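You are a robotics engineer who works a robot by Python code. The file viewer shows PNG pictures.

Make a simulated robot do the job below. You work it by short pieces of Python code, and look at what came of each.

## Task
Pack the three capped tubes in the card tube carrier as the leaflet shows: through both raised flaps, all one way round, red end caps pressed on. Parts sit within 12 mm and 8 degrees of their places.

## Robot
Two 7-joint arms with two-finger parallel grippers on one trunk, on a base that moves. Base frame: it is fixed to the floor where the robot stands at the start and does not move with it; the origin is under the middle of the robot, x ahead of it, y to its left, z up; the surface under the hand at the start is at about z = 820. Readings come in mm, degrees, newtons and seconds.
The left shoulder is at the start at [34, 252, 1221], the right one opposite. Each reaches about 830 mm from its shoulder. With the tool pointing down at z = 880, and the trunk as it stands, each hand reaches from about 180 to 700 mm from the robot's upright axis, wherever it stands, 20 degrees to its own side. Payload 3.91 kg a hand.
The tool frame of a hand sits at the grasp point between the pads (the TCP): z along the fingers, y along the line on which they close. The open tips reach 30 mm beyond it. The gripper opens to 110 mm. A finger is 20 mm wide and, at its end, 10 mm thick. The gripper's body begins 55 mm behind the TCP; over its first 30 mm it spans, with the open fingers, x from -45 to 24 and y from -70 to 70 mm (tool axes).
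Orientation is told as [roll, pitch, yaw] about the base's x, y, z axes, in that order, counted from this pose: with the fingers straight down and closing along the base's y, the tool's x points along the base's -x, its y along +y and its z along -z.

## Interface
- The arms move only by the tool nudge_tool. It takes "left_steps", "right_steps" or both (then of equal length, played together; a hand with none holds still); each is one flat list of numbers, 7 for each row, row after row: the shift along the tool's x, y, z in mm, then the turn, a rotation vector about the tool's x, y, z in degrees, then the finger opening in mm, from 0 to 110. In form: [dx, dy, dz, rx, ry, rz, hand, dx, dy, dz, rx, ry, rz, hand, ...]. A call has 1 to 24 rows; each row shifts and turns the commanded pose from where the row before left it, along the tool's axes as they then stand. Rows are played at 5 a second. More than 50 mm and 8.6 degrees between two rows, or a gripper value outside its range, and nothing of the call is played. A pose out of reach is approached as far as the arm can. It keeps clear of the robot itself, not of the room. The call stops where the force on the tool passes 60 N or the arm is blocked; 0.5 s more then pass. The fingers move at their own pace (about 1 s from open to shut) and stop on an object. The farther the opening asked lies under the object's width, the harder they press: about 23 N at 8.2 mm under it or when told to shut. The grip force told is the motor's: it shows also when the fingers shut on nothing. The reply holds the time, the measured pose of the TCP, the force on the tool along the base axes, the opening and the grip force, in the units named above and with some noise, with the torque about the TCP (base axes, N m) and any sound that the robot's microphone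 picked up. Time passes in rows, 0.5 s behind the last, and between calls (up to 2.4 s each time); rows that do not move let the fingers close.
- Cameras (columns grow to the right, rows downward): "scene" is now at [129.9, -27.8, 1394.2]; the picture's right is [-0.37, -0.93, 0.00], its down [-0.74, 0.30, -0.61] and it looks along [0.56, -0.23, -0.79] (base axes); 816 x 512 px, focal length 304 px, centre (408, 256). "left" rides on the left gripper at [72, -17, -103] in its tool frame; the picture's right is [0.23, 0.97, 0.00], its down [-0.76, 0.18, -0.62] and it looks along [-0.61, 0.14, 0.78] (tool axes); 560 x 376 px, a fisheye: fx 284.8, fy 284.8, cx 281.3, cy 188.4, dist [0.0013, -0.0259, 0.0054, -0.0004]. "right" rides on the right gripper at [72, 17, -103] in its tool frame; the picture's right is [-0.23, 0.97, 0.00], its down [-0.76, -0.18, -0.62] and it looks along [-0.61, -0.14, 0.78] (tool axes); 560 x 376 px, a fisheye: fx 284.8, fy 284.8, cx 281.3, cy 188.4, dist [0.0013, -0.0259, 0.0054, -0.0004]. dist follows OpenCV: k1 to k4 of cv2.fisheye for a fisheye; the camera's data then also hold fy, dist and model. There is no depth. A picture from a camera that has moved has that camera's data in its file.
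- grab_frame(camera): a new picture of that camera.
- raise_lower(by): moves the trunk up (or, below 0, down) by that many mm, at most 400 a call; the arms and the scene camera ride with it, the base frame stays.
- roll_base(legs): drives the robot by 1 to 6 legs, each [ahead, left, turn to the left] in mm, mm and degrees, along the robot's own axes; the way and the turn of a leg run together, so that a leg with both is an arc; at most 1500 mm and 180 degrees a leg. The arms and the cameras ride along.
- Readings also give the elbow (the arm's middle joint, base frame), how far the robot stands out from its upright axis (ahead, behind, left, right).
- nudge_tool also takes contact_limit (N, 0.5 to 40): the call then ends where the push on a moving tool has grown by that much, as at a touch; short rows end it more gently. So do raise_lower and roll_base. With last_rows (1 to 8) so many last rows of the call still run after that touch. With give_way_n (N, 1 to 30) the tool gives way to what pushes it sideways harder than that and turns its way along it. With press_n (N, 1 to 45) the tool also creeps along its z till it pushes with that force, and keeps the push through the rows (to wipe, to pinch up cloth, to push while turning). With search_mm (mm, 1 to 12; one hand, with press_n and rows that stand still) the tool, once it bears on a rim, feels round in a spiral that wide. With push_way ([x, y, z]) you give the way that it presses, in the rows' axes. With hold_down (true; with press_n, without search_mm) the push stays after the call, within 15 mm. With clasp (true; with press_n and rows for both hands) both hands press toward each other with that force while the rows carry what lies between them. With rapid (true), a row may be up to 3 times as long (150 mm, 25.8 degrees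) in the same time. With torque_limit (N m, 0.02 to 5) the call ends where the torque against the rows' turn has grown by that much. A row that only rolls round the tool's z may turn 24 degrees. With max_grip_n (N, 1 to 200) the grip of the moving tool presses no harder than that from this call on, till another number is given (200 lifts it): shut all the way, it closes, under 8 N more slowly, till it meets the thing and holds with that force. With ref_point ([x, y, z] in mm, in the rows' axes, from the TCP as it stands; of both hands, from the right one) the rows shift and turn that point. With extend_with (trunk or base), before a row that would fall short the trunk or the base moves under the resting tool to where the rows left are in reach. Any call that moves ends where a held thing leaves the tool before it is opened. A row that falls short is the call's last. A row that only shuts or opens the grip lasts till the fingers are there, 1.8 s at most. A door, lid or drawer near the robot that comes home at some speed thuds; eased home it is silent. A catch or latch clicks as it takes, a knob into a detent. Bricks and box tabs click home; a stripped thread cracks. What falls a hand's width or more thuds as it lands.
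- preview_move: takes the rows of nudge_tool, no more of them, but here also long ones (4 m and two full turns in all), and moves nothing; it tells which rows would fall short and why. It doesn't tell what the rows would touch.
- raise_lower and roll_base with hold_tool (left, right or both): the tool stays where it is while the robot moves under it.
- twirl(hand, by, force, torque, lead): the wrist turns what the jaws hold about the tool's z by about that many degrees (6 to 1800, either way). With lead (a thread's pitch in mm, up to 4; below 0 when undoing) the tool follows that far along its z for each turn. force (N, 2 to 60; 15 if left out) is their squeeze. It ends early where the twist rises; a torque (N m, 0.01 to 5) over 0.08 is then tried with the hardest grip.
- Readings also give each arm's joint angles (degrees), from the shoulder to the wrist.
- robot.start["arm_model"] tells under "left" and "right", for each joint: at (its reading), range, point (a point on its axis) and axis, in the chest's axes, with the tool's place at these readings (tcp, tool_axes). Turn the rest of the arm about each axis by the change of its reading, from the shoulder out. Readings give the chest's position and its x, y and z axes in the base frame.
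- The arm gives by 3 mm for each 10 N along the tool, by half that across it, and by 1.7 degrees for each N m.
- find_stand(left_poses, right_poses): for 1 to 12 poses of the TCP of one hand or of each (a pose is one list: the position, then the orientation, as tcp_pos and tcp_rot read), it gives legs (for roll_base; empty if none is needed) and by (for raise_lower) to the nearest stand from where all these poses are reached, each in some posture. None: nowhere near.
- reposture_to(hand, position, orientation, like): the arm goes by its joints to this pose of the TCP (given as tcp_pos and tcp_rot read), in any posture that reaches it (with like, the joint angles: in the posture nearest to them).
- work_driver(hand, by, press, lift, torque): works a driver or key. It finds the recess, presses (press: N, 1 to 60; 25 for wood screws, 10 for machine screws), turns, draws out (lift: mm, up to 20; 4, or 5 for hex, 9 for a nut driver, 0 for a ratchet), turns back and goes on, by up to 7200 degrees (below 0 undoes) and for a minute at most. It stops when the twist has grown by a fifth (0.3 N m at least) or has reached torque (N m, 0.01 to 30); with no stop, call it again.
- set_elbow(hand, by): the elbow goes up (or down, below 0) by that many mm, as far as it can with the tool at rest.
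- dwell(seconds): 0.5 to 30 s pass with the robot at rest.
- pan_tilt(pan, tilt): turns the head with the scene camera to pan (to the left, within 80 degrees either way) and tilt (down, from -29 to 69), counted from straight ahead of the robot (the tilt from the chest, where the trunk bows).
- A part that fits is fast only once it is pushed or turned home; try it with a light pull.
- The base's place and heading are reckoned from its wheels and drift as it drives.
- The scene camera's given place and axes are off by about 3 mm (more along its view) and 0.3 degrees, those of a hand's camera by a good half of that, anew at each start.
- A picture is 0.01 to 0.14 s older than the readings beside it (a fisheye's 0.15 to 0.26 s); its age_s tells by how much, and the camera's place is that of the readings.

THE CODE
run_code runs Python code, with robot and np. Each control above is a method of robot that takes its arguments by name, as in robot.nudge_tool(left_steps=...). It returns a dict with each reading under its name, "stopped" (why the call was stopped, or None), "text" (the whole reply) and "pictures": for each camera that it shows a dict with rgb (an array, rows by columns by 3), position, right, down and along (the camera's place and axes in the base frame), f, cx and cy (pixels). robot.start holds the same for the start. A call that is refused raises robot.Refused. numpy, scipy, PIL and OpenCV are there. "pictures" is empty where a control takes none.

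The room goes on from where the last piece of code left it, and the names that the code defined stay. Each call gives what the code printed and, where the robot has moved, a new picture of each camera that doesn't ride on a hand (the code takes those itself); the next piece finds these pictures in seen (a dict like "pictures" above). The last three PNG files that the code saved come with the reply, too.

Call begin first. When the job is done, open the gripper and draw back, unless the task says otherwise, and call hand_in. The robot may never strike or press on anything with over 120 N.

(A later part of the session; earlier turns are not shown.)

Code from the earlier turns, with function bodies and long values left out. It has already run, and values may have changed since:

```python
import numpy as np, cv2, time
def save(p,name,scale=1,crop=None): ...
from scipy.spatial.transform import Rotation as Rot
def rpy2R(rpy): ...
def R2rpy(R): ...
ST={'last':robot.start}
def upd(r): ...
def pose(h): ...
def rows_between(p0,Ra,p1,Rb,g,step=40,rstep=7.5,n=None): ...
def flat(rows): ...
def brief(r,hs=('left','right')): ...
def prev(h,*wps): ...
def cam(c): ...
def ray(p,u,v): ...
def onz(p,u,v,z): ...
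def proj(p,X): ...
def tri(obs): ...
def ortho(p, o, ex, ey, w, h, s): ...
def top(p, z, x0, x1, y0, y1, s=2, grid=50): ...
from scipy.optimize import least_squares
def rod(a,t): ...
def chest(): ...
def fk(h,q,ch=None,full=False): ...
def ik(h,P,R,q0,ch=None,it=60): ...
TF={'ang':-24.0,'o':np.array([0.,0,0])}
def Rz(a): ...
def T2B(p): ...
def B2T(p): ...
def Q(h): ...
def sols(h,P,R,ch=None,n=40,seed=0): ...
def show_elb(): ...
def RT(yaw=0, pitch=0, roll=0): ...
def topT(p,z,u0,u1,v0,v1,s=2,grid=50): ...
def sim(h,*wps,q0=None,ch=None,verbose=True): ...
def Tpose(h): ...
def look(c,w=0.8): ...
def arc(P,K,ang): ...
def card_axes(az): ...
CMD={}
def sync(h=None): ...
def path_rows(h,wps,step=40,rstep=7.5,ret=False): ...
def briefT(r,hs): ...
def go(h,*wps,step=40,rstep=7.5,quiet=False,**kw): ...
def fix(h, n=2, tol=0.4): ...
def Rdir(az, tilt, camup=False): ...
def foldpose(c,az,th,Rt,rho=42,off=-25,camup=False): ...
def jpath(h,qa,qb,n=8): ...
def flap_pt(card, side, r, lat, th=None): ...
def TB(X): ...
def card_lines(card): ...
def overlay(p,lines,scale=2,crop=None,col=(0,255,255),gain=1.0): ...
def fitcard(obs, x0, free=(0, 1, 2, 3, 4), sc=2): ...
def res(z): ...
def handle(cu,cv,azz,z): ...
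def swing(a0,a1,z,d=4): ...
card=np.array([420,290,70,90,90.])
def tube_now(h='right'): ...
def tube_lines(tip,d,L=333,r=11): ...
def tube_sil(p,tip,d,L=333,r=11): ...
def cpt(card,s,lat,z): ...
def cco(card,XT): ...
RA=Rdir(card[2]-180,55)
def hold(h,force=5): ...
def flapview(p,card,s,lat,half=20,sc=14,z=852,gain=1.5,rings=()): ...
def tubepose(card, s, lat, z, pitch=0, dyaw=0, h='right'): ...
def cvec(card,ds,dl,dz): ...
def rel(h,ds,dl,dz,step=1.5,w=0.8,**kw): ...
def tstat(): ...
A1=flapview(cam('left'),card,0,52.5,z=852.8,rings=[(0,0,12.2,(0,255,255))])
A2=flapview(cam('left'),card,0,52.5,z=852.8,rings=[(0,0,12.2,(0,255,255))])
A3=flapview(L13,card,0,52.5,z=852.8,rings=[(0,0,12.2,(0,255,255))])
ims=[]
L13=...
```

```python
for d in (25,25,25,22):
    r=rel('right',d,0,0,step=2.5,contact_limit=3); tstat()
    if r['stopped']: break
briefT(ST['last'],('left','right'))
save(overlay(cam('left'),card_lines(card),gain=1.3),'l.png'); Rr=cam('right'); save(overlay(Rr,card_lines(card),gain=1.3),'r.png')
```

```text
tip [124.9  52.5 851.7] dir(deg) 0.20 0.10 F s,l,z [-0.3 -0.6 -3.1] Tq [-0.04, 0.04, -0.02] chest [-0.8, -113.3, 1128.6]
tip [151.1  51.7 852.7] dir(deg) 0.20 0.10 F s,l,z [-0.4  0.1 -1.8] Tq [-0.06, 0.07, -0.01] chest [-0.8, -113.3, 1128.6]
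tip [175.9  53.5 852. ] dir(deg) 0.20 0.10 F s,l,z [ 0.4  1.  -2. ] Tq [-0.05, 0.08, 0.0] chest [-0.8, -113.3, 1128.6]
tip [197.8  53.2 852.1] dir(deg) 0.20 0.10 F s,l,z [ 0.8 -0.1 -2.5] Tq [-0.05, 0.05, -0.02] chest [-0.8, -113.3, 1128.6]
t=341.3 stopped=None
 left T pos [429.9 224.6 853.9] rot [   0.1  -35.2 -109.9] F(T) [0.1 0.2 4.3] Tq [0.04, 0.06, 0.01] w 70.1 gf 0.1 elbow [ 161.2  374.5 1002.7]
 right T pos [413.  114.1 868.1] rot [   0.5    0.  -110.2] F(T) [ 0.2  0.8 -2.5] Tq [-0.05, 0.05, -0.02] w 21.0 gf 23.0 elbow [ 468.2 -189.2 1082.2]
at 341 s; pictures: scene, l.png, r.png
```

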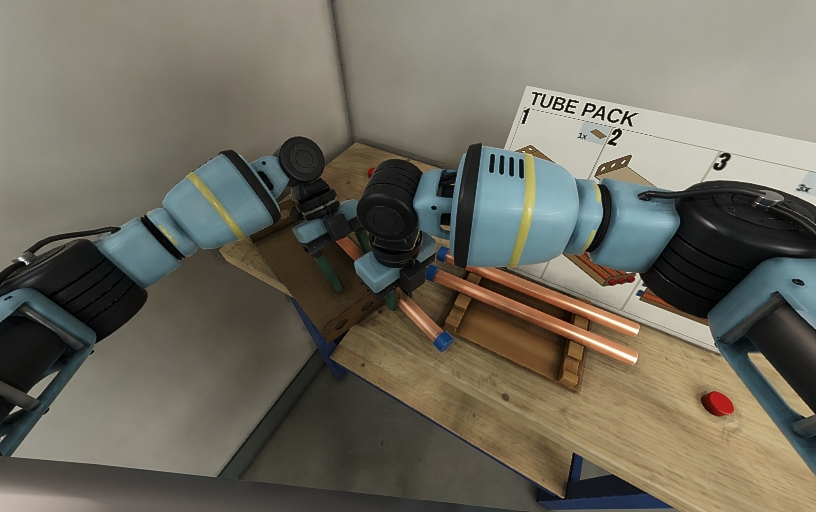

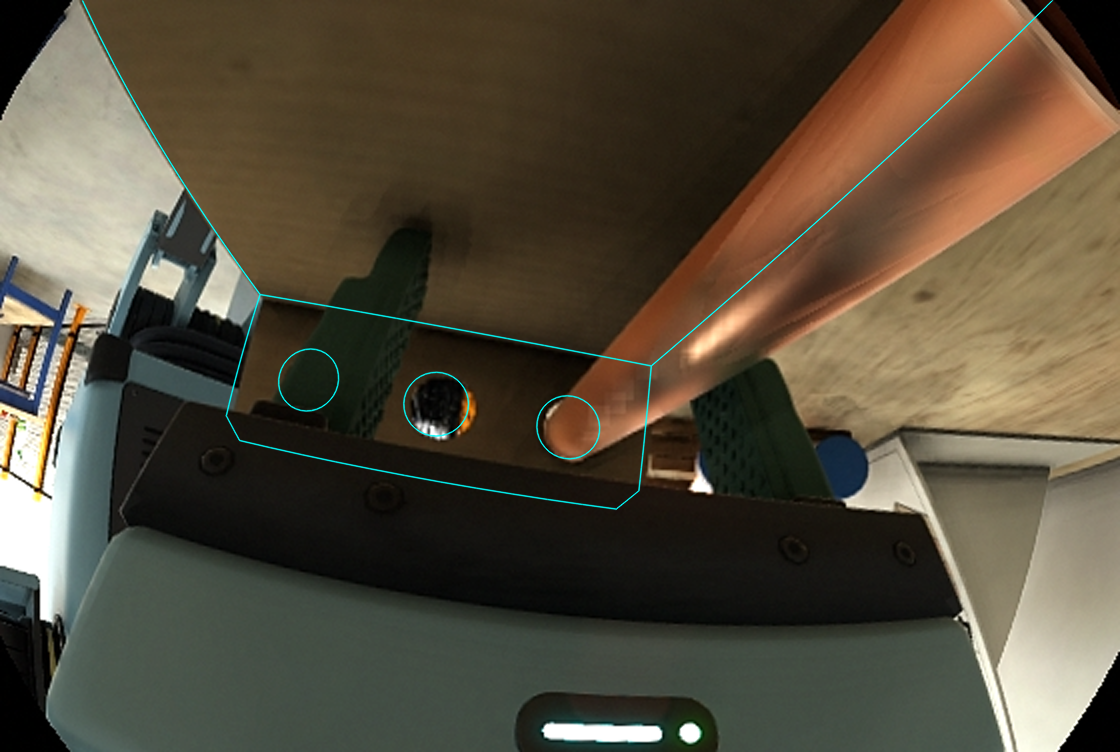

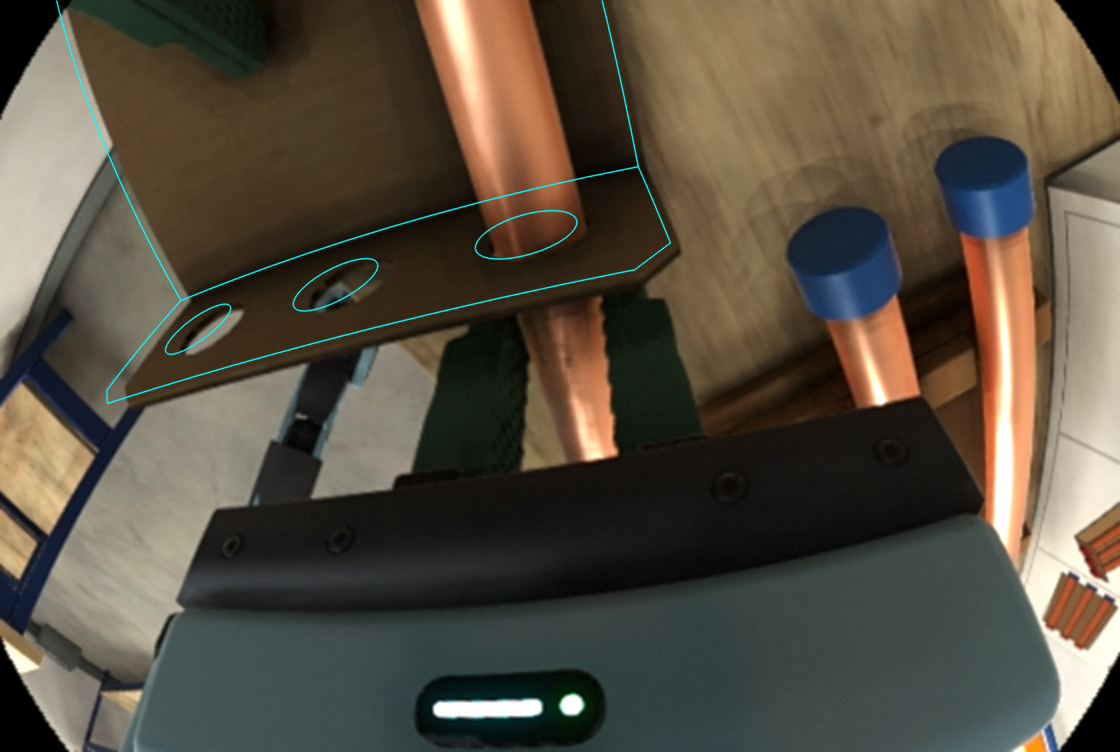

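```python
def rot_about(P,R,C,axis,deg):
    Q_=Rot.from_rotvec(np.radians(deg)*np.array(axis)/np.linalg.norm(axis)).as_matrix(); return C+Q_@(P-C),Q_@R
nB=cvec(card,0,1,0); aB=cvec(card,1,0,0)
print('nose-up sign',(Rot.from_rotvec(0.1*nB).as_matrix()@aB)[2])
P,R=CMD['right']; C=cpt(card,0,52.5,852)
P2,R2=rot_about(P,R,C,nB,-5.2); P2=P2+cvec(card,0,-0.5,-0.8)
go('right',(P2,R2),step=1,rstep=0.5); upd(robot.dwell(seconds=1)); tstat()
go('right',(None,None,32)); upd(robot.dwell(seconds=1)); tstat()
save(overlay(cam('left'),card_lines(card),gain=1.3),'l.png'); Rr=cam('right'); save(overlay(Rr,card_lines(card),gain=1.3),'r.png')
```

```text
nose-up sign 0.09983341664682821
t=343.8 stopped=None
 right T pos [413.5 114.8 871.1] rot [   0.7   -4.9 -110.2] F(T) [ 0.5  0.  -1.5] Tq [-0.07, 0.07, -0.02] w 21.0 gf 23.2 elbow [ 457.3 -173.2 1082.9]
tip [196.5  53.5 836.4] dir(deg) 0.20 -4.79 F s,l,z [ 0.5  0.4 -1.3] Tq [-0.02, 0.08, 0.02] chest [-0.8, -113.3, 1128.6]
t=345.4 stopped=None
 right T pos [413.5 115.  871.5] rot [   0.3   -5.3 -110.1] F(T) [ 0.3 -0.3  0. ] Tq [0.0, 0.0, -0.02] w 32.0 gf 0.0 elbow [ 457.3 -173.2 1082.9]
tip [196.3  53.6 834.9] dir(deg) 0.20 -5.19 F s,l,z [-0.5  0.3 -0.2] Tq [-0.01, 0.0, 0.02] chest [-0.9, -113.4, 1128.6]
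at 346 s; pictures: scene, l.png, r.png
```

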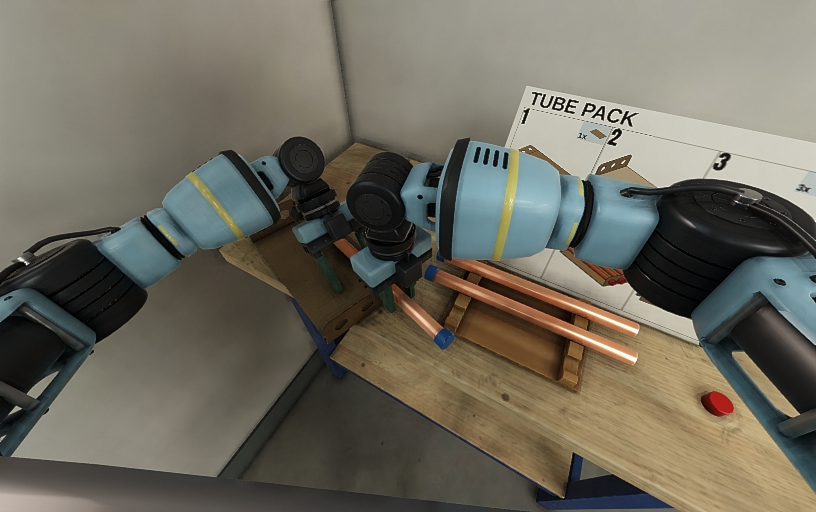

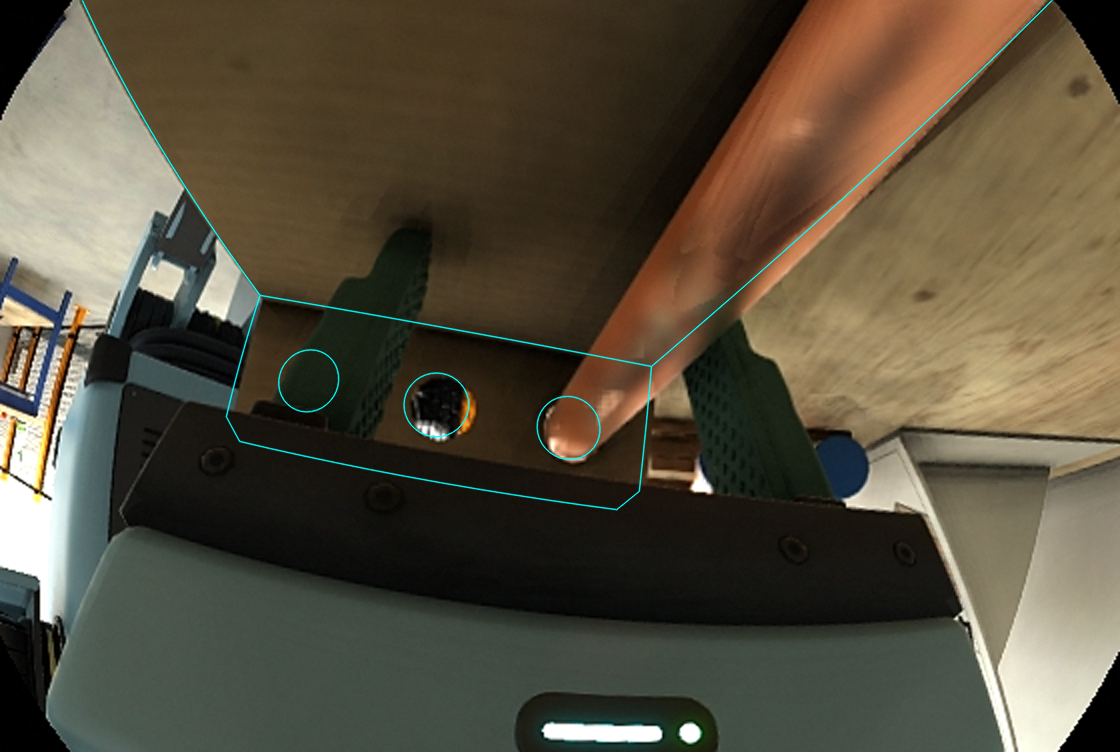

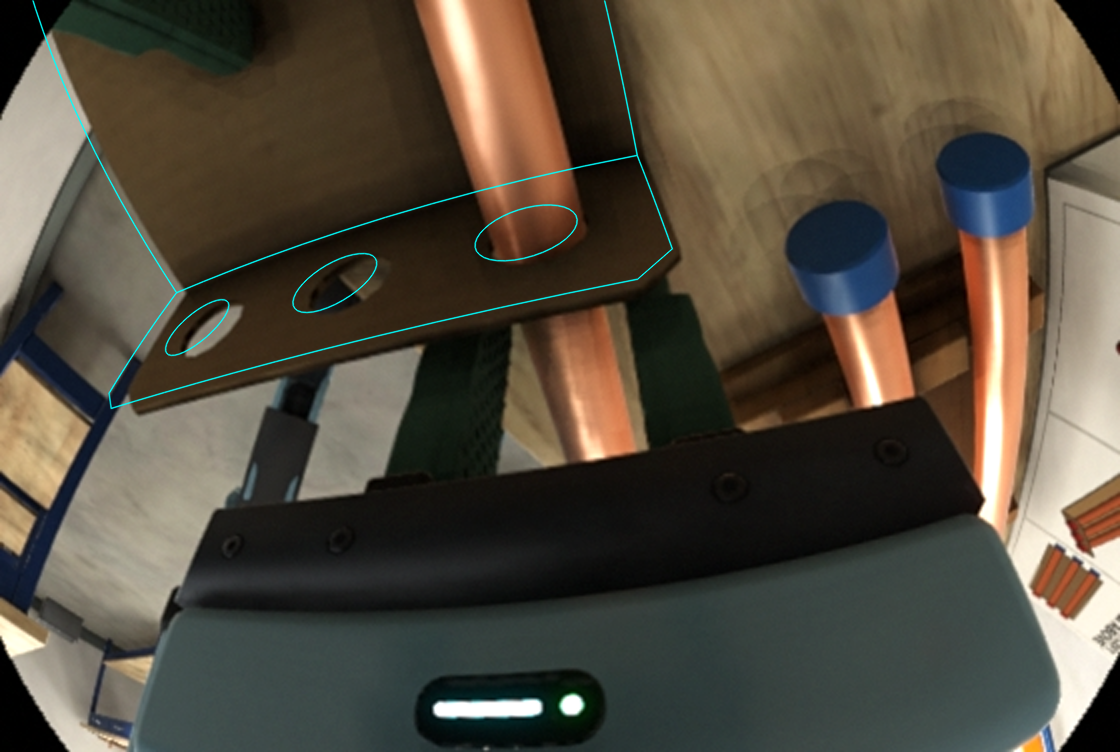

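```python
go('right',(cpt(card,-35,53,920),RT(250)),(cpt(card,-170,70,970),RT(250)),step=12,rstep=3)
sync('left'); p,R=CMD['left']
go('left',(p+cvec(card,0,2,14),R),step=3); upd(robot.dwell(seconds=.6)); sync('left')
RB=Rdir(card[2],75)
wl=[(cpt(card,90,33,945),RA),(cpt(card,140,40,950),RT(-60)),(cpt(card,150,52,945),RT(20,-5)),(cpt(card,150,52,925),RB)]
sim('left',*wl,(cpt(card,146,52,855),RB),(cpt(card,262,52,868),Rdir(card[2],70))); prev('left',*wl)
go('left',wl[0],step=10); go('left',wl[1],wl[2],(wl[3][0],wl[3][1],40),step=15,rstep=7); upd(robot.dwell(seconds=1))
L14=cam('left'); save(overlay(L14,card_lines(card),gain=1.3),'l.png')
```

```text
t=350.5 stopped=None
 right T pos [375.6 -31.9 971.1] rot [   0.6    0.3 -110.2] F(T) [ 0.3 -0.3  0.6] Tq [-0.01, -0.01, 0.02] w 32.0 gf 0.0 elbow [ 499.4 -312.1 1135.3]
t=351.9 stopped=None
 left T pos [431.  224.  864.5] rot [   0.   -35.1 -110.1] F(T) [-0.4  0.1  0. ] Tq [0.0, -0.01, 0.02] w 70.1 gf 0.0 elbow [ 164.1  375.2 1004.1]
ok [ 101.4   29.8  -63.1   75.3  106.6 -103.2  -85.9] elbow [ 171.4  383.4 1040.6] wrist [ 469.3  329.  1100.6] elbow vmax 383
ok [ 111.2   30.8  -74.6   84.9   82.5 -100.9  -31.5] elbow [ 175.7  389.3 1085.8] wrist [ 455.7  271.2 1140. ] elbow vmax 396
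ok [108.3  30.4 -71.2  85.3  76.1 -99.2  47.5] elbow [ 175.7  387.4 1072.3] wrist [ 454.7  270.9 1134.3] elbow vmax 390
ok [ 105.9   27.6  -72.9   88.4   63.4 -103.9  100.8] elbow [ 185.9  375.3 1057.9] wrist [ 453.6  230.2 1108.5] elbow vmax 387
ok [100.   27.4 -76.2  87.3  58.6 -97.4 101.8] elbow [ 179.6  370.8 1025.2] wrist [ 452.2  226.5 1038.5] elbow vmax 374
ok [104.1  28.  -76.8  69.2  56.  -89.8  85.4] elbow [ 182.6  375.3 1046.7] wrist [ 486.4  320.6 1046.5] elbow vmax 377
every row is in reach
t=354.8 stopped=None
 left T pos [432.1 224.3 946. ] rot [  -0.4  -34.9 -109.8] F(T) [ 0.5 -0.3 -0.3] Tq [0.01, 0.0, -0.03] w 70.1 gf 0.0 elbow [ 171.6  379.9 1039. ]
t=361.3 stopped=None
 left T pos [470.1 275.3 925.5] rot [ -0.1 -15.2  70.6] F(T) [-1.1 -0.6 -0.1] Tq [0.02, -0.02, 0.02] w 39.8 gf 0.0 elbow [ 187.5  373.1 1057.4]
at 362 s; pictures: scene, l.png
```

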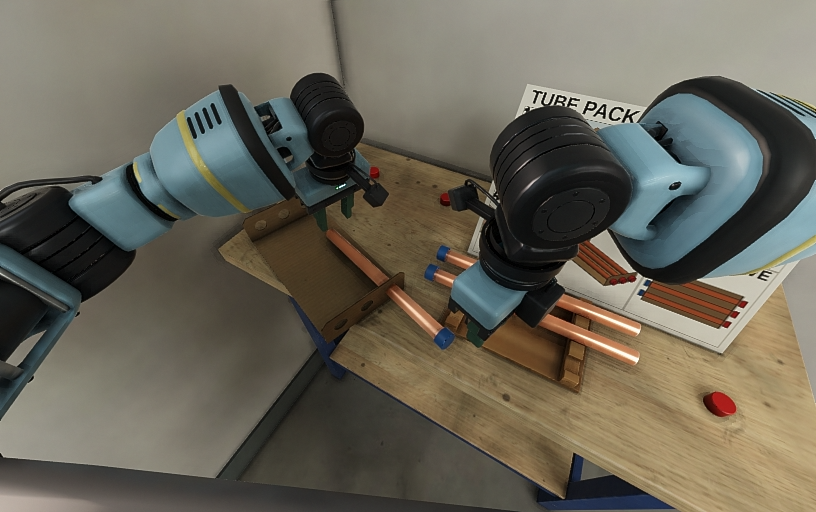

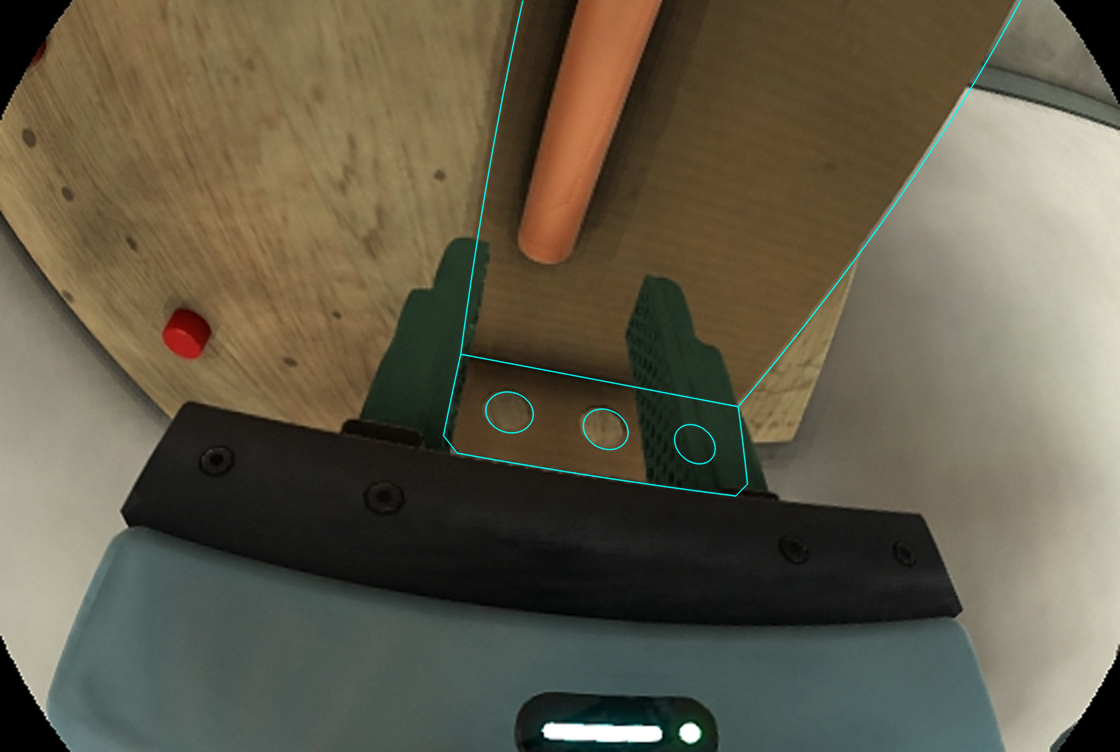

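```python
def ct(card,s,lat,z): return B2T(cpt(card,s,lat,z))
def ray_line_dist(p,u,v,A,d,sc=2):
    r=ray(p,(u+.5)/sc-.5,(v+.5)/sc-.5)@Rz(TF['ang']); o=B2T(p['position']); m=np.cross(r,d); m/=np.linalg.norm(m); return (A-o)@m
def fit_rest(p,edges,tippx,l0,l1,s1=198,z0=851.8,z1=834):
    def geo(x):
        A=ct(card,0,x[0],z0);B=ct(card,x[2],x[1],z1); return B,(B-A)/np.linalg.norm(B-A)
    def res(x):
        B,d=geo(x); out=[abs(ray_line_dist(p,u,v,B,d))-11 for u,v in edges]
        ring=proj(p,TB(tube_lines(B,d)[0])); ph=np.linspace(0,36,361); ring=np.c_[np.interp(ph,np.arange(37),ring[:,0]),np.interp(ph,np.arange(37),ring[:,1])]
        out.append((ring[:,1].max()-((tippx[1]+.5)/2-.5))*0.7); return out
    o=least_squares(res,[l0,l1,s1]); return o.x,np.round(o.fun,1),geo(o.x)
x,e,(B,d)=fit_rest(L14,[(577,2),(519,235),(661,2),(573,247)],(548,264),52,52); print(x,e)
save(overlay(L14,card_lines(card)+tube_sil(L14,B,d),gain=1.3,scale=4,crop=(180,0,420,260)),'l.png')
```

```text
[ 52.7  52.6 195.2] [-0.  -0.3 -0.  -0.3 -0. ]
at 362 s; pictures: l.png
```

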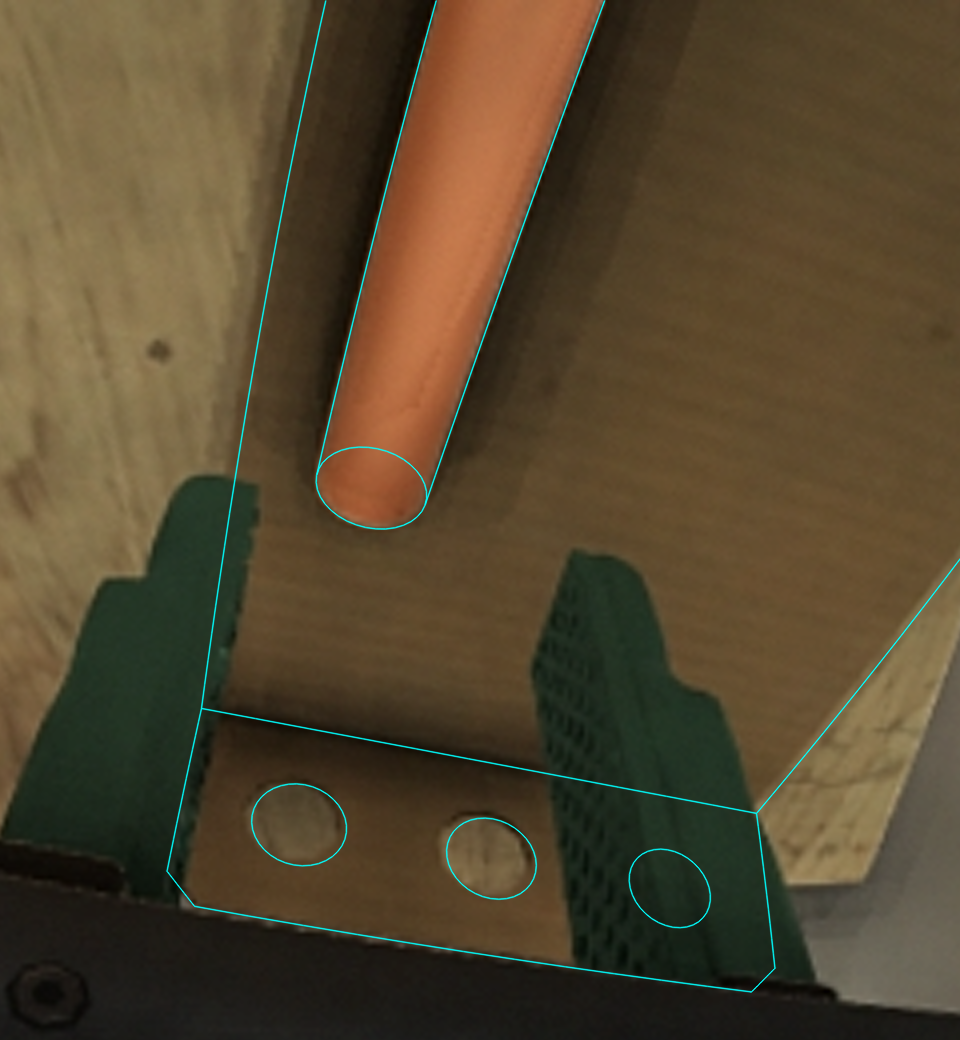

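```python
sync('left')
go('left',(cpt(card,126,52.6,885),RB,34),step=8); upd(robot.dwell(seconds=.6))
go('left',(cpt(card,126,52.6,862),RB),step=2.5,contact_limit=3); upd(robot.dwell(seconds=.6)); print(cco(card,Tpose('left')[0]))
e=np.array([126,52.6,862])-cco(card,Tpose('left')[0]); rel('left',e[0],e[1],e[2]-5.5,step=1,contact_limit=3); print(cco(card,Tpose('left')[0]))
La=cam('left'); save(overlay(La,card_lines(card)+tube_sil(La,B,d),gain=1.3),'l0.png')
go('left',(None,None,0)); upd(robot.dwell(seconds=1)); briefT(ST['last'],('left',))
La=cam('left'); save(overlay(La,card_lines(card)+tube_sil(La,B,d),gain=1.3),'l.png')
```

```text
t=363.9 stopped=None
 left T pos [462.1 254.3 885.8] rot [  0.1 -14.9  69.9] F(T) [-0.2 -0.8  0.2] Tq [-0.01, -0.01, 0.0] w 34.0 gf 0.0 elbow [ 182.4  369.3 1033.9]
t=367.0 stopped=None
 left T pos [463.1 255.1 864.1] rot [  0.1 -14.9  69.9] F(T) [0.9 0.1 0. ] Tq [0.01, -0.01, -0.01] w 34.0 gf 0.0 elbow [ 180.9  369.  1024.8]
[127.2  52.5 864.1]
[125.8  50.9 855.2]
t=371.0 stopped=None
 left T pos [461.2 254.2 854.6] rot [ -0.1 -15.1  70. ] F(T) [ 0.4 -0.1  0.6] Tq [0.04, -0.02, 0.04] w 21.1 gf 22.8 elbow [ 180.   366.4 1020.8]
t=372.0 stopped=None
 left T pos [461.3 254.2 854.7] rot [ -0.1 -15.1  70. ] F(T) [0.5 1.5 0.2] Tq [0.02, -0.04, 0.02] w 21.1 gf 23.2 elbow [ 180.   366.4 1020.8]
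at 372 s; pictures: scene, l0.png, l.png
```

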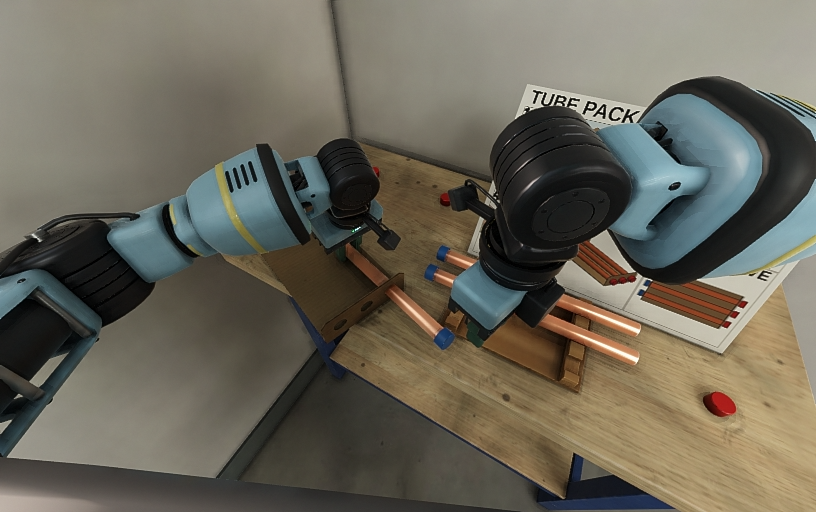

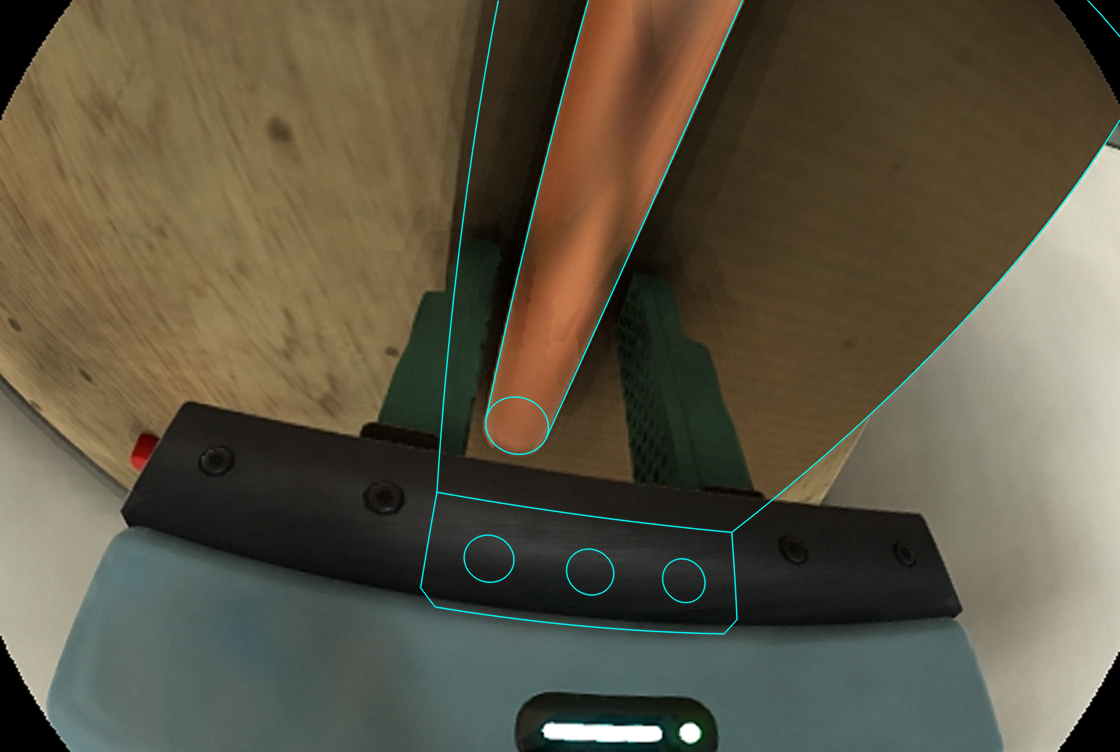

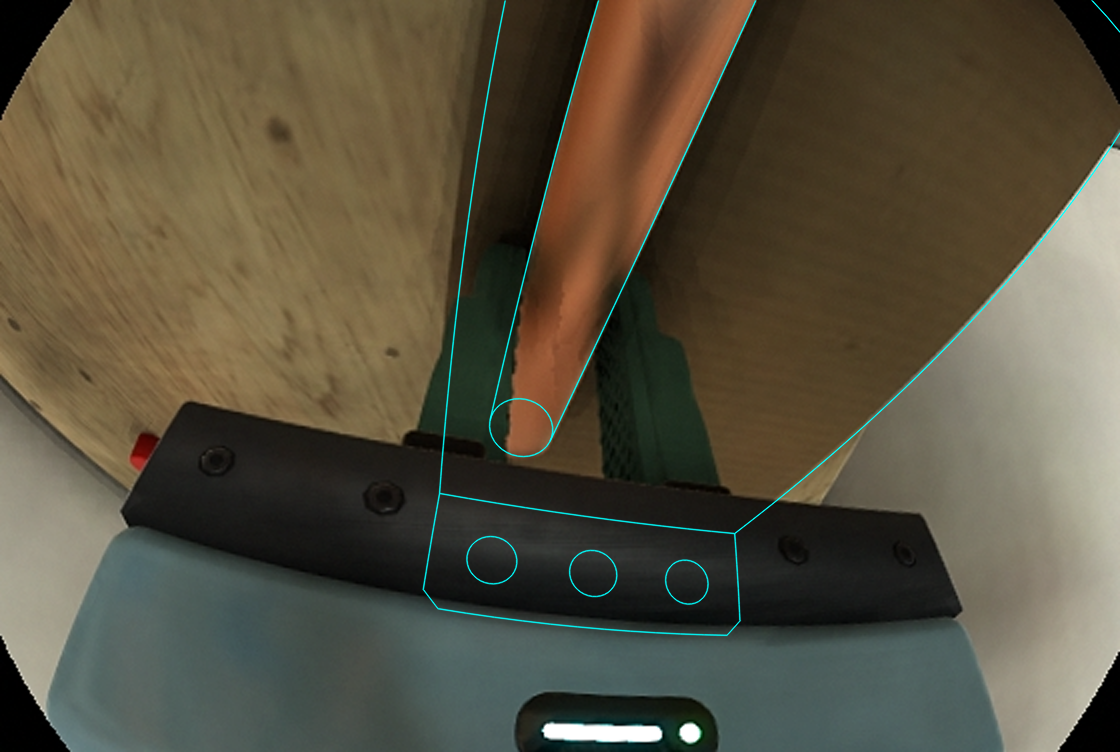

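```python
pL,RL=pose('left')
TUBE={'tip':RL.T@(T2B(B)-pL),'d':RL.T@(Rz(TF['ang'])@d)}; print(TUBE)
HAND='left'
def tstat(h=None):
    h=h or HAND
    r=ST['last']; t,d=tube_now(h); a,n=card_axes(card[2]); F=np.array(r[h+'_wrist_force'])@Rz(TF['ang']); Tq=np.array(r[h+'_ft_torque'])@Rz(TF['ang'])
    tc=cco(card,t); h1=cco(card,t-d*tc[0]/(d[:2]@a))
    print('tip',tc,'at flap1',h1[1:],'F s,l,z',np.array([F[:2]@a,F[:2]@n,F[2]]),'Tq n %.2f z %.2f'%(Tq[:2]@n,Tq[2]),'chest',r['chest position'])
tstat()
P,R=pose('left'); C=cpt(card,0,52.7,851.8); ang=np.degrees(np.arcsin(-d[2]))
P2,R2=rot_about(P,R,C,nB,ang+0.1); P2,R2=rot_about(P2,R2,C,[0,0,1],0.25)
CMD['left']=(P,R)
go('left',(P2,R2),step=1.5,rstep=0.6,quiet=True); upd(robot.dwell(seconds=2)); tstat()
Ra=cam('right'); Sa=cam('scene')
for k in (20,25):
    r=rel('left',k,0,0,step=2,contact_limit=3); tstat()
La=cam('left'); save(overlay(La,card_lines(card)+tube_sil(La,*tube_now('left')),gain=1.3),'l.png')
Sb=cam('scene'); save(np.hstack([overlay(s,card_lines(card),scale=3,crop=(220,180,470,370)) for s in (Sa,Sb)]),'s.png')
```

```text
{'tip': array([-61.5,  -1.5,  38. ]), 'd': array([-0.9,  0. ,  0.3])}
tip [195.2  52.6 834. ] at flap1 [ 52.7 851.8] F s,l,z [ 1.6 -0.   0.2] Tq n 0.04 z 0.02 chest [1.3, -114.1, 1127.1]
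tip [196.2  52.4 851.9] at flap1 [ 53.3 851.6] F s,l,z [ 0.1  0.6 -0.5] Tq n 0.17 z -0.02 chest [1.3, -114.0, 1127.1]
tip [214.6  51.  853.1] at flap1 [ 51.7 853.1] F s,l,z [ 1.   0.  -0.7] Tq n 0.07 z 0.04 chest [1.3, -114.0, 1127.1]
tip [241.2  51.2 853.1] at flap1 [ 51.7 852.3] F s,l,z [-0.5  0.5 -0.6] Tq n 0.08 z -0.01 chest [1.2, -113.9, 1126.7]
at 383 s; pictures: scene, l.png, s.png
```

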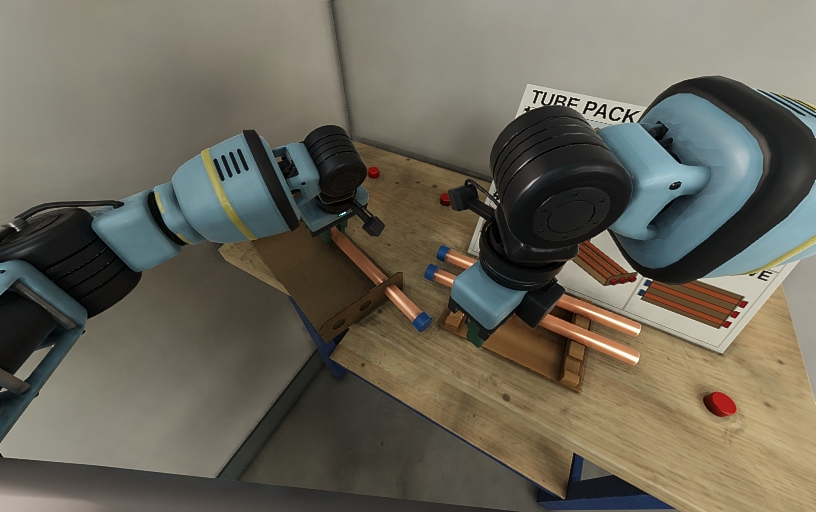

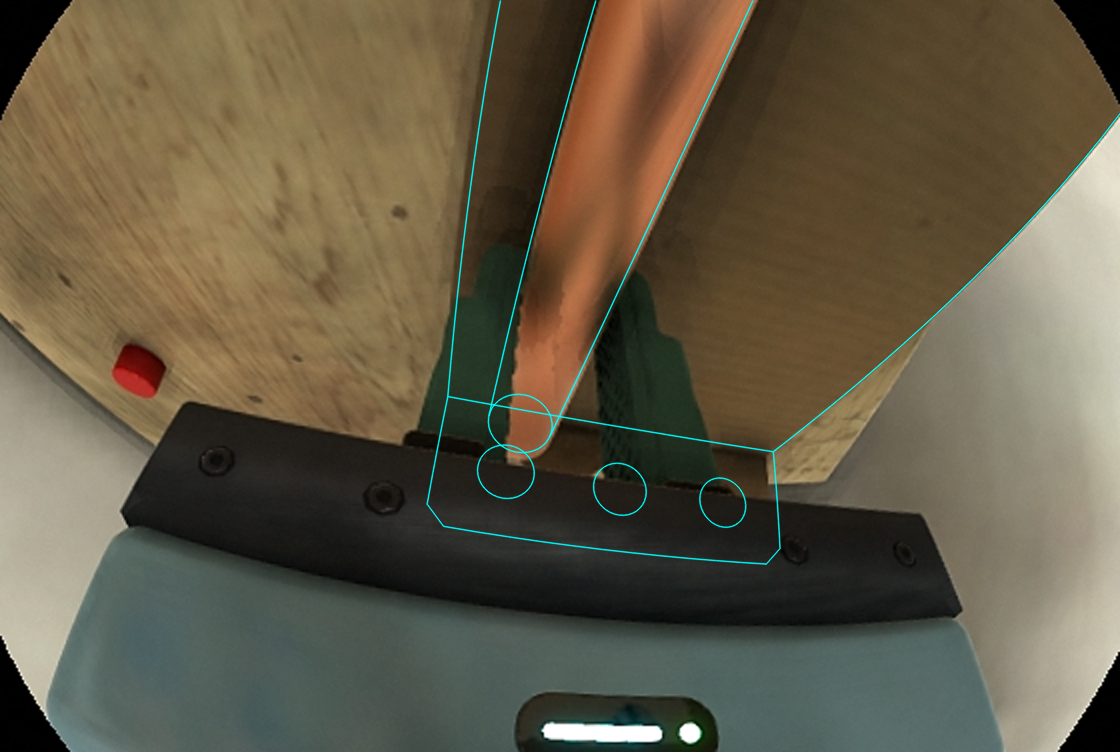

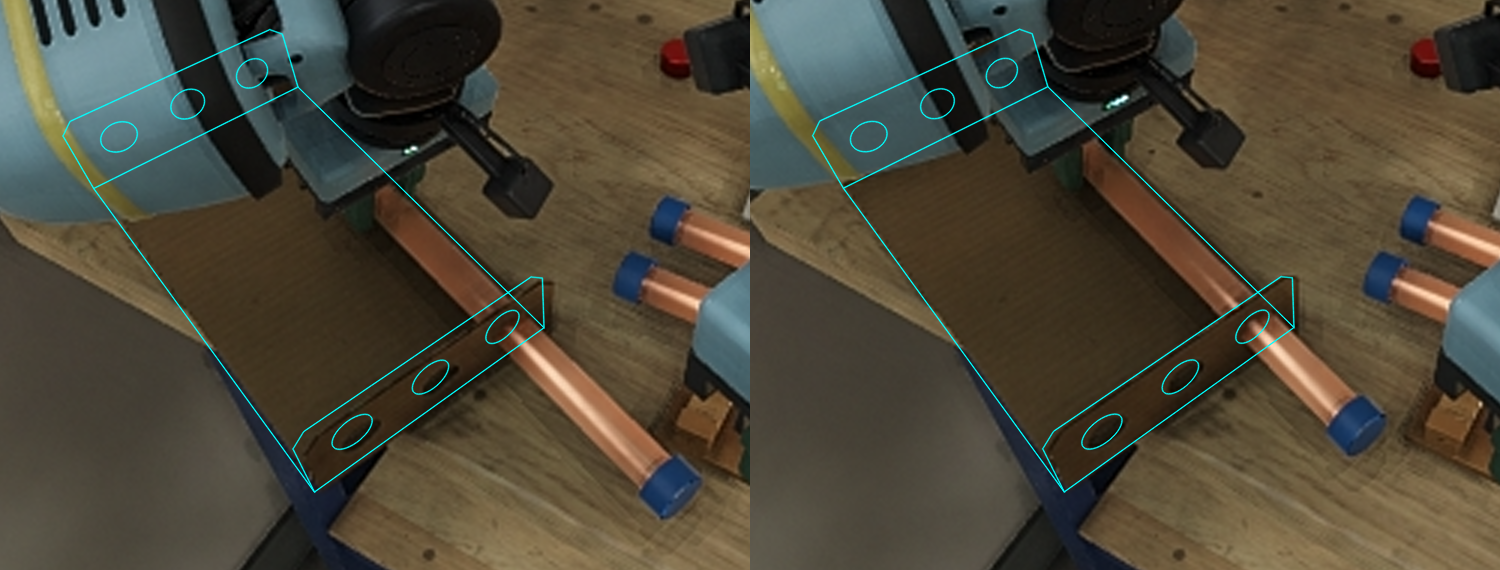

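```python
TUBE['tip'][1]=-0.4
for k in (20,20):
    r=rel('left',k,0.5,0,step=2,contact_limit=3); tstat()
def v2(p,lat,z=852.5,s=289.5):
    return overlay(p,card_lines(card)+tube_sil(p,*tube_now('left')),gain=1.5,scale=7,crop=(235,170,335,245))
La=cam('left'); A1=v2(La,51); A0=overlay(La,[],gain=1.5,scale=7,crop=(235,170,335,245))
save(np.hstack([A0,A1]),'l.png'); save(flapview(La,card,289.5,20,half=55,sc=8),'f.png')
```

```text
tip [260.   52.6 852.4] at flap1 [ 53.6 852.4] F s,l,z [-0.3 -0.6 -0.5] Tq n -0.05 z -0.01 chest [1.2, -113.9, 1126.7]
tip [281.6  53.2 852.8] at flap1 [ 54.8 851.9] F s,l,z [-0.6 -0.  -0.6] Tq n 0.03 z 0.06 chest [1.2, -113.9, 1126.7]
at 390 s; pictures: scene, l.png, f.png
```

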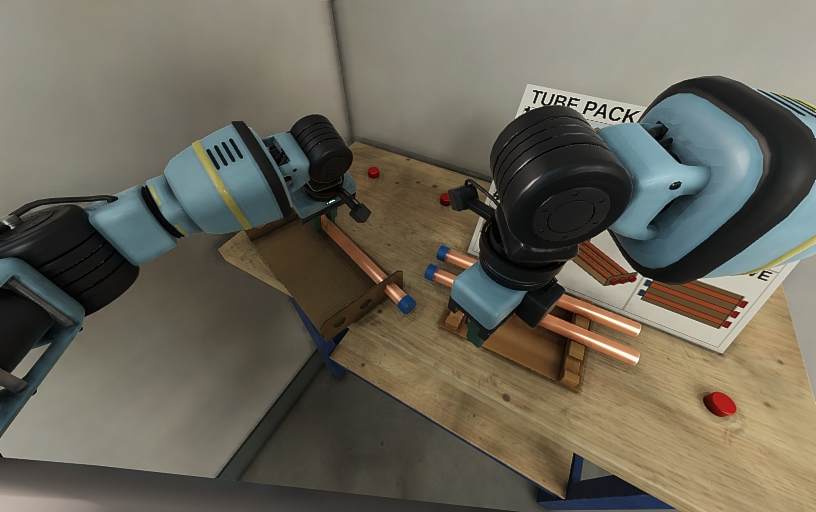

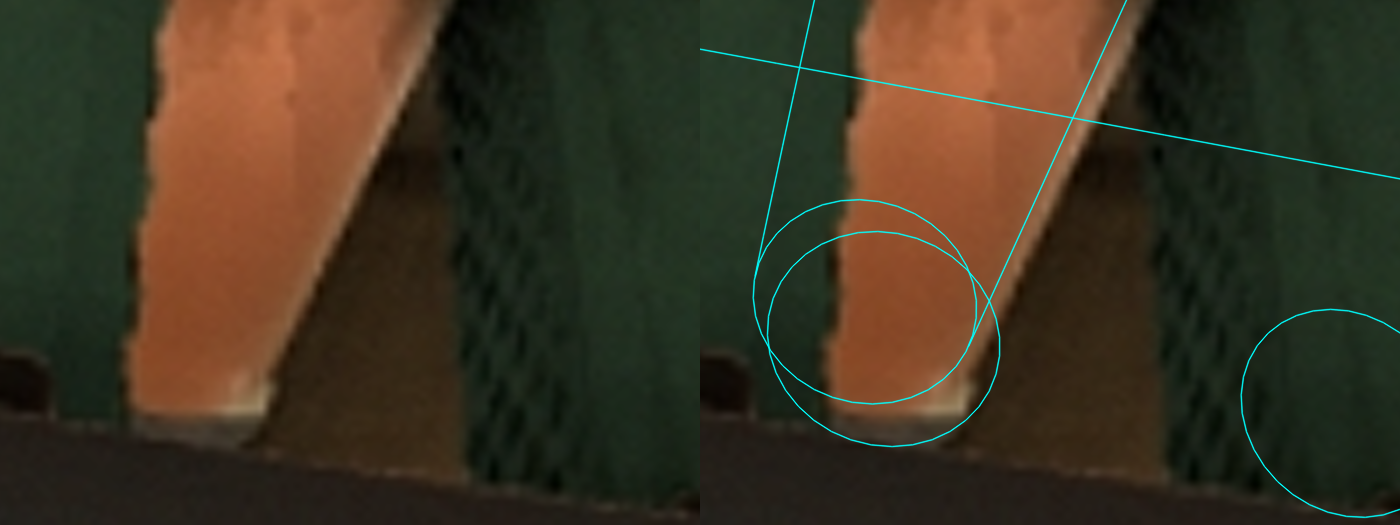

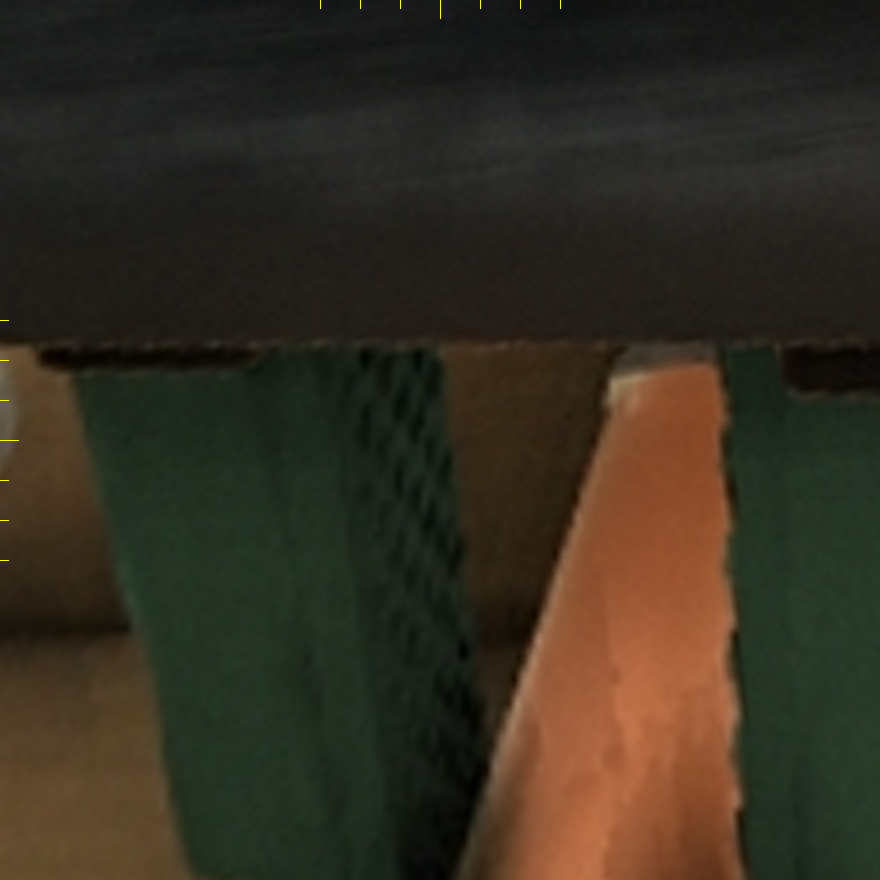

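```python
r=rel('left',6,-0.5,0,step=1); tstat()
def avg(c,n=4):
    ps=[cam(c) for _ in range(n)]; p=dict(ps[-1]); p['rgb']=np.mean([q['rgb'] for q in ps],0).astype(np.uint8); return p
La=avg('left'); 
save(np.hstack([overlay(La,[],gain=1.8,scale=10,crop=(240,185,305,245)),overlay(La,card_lines(card)+tube_sil(La,*tube_now('left')),gain=1.8,scale=10,crop=(240,185,305,245))]),'f.png')
save(overlay(La,card_lines(card)+tube_sil(La,*tube_now('left')),gain=1.3),'l.png')
```

```text
tip [284.9  52.7 852. ] at flap1 [ 54.4 851.5] F s,l,z [-1.1 -0.6 -0.1] Tq n 0.01 z 0.04 chest [1.2, -113.9, 1126.7]
at 392 s; pictures: scene, f.png, l.png
```

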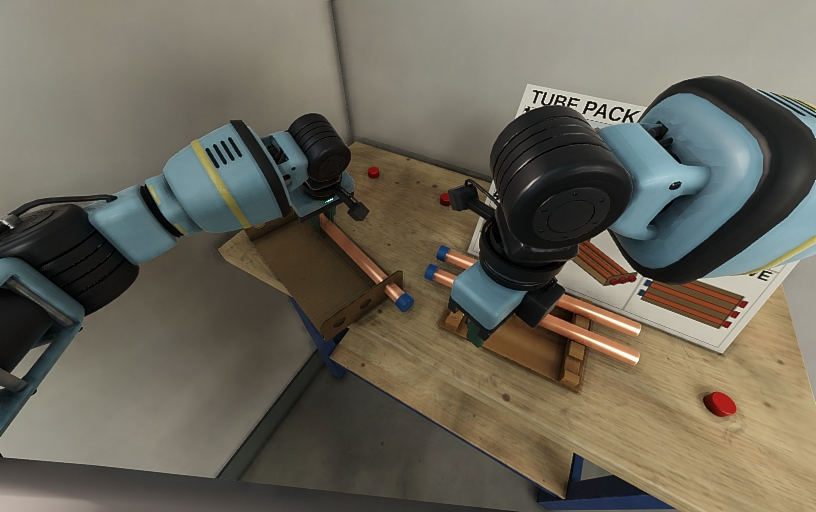

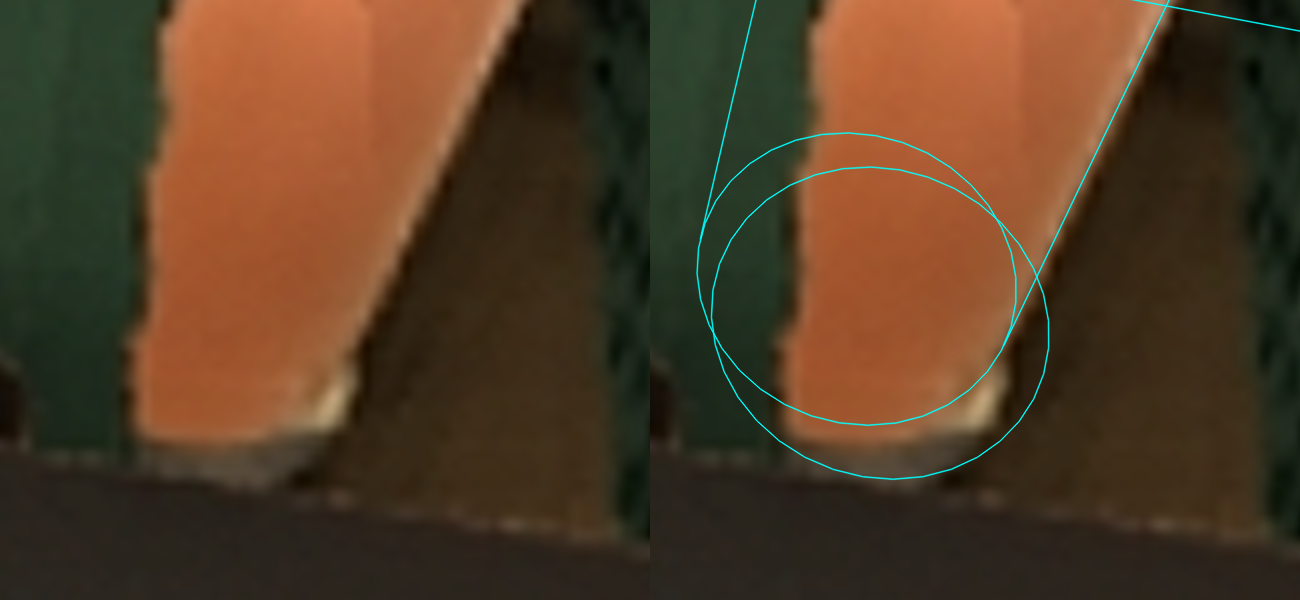

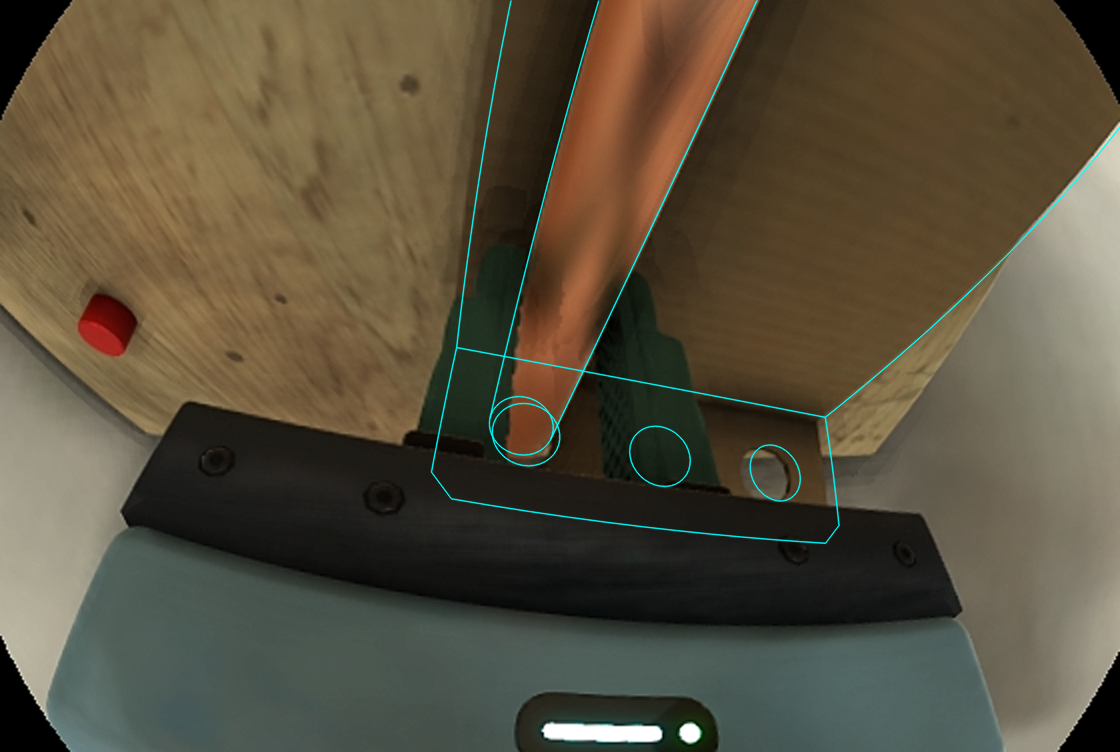

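```python
cf,e=fitcard([(La,1,30,-50,768,474.5),(La,1,0,-80,820,421)],card,free=(0,1)); print(cco(card,[*cf[:2],0])-[145.5,0,0],e)
ims=[]
for k in (4,4,4):
    r=rel('left',k,0,0,step=0.7); tstat(); Lb=avg('left',2)
    ims.append(np.vstack([overlay(Lb,[],gain=1.8,scale=7,crop=(240,185,305,245)),overlay(Lb,card_lines(cf),gain=1.8,scale=7,crop=(360,195,425,255))]))
save(np.hstack(ims),'f.png')
```

```text
[3.7 0.8 0. ] [ 0.5  0.3 -0.6 -0.4]
tip [289.4  51.6 852.8] at flap1 [ 53.  851.8] F s,l,z [ 0.5  0.5 -1.3] Tq n 0.04 z 0.02 chest [1.2, -113.9, 1126.7]
tip [294.6  52.  853.9] at flap1 [ 53.1 852.9] F s,l,z [-0.4  0.3 -1.7] Tq n 0.09 z 0.03 chest [1.2, -113.9, 1126.7]
tip [297.8  52.5 851.7] at flap1 [ 53.7 850.7] F s,l,z [-0.3  0.1 -1.3] Tq n 0.02 z -0.03 chest [1.2, -113.9, 1126.7]
at 399 s; pictures: scene, f.png
```

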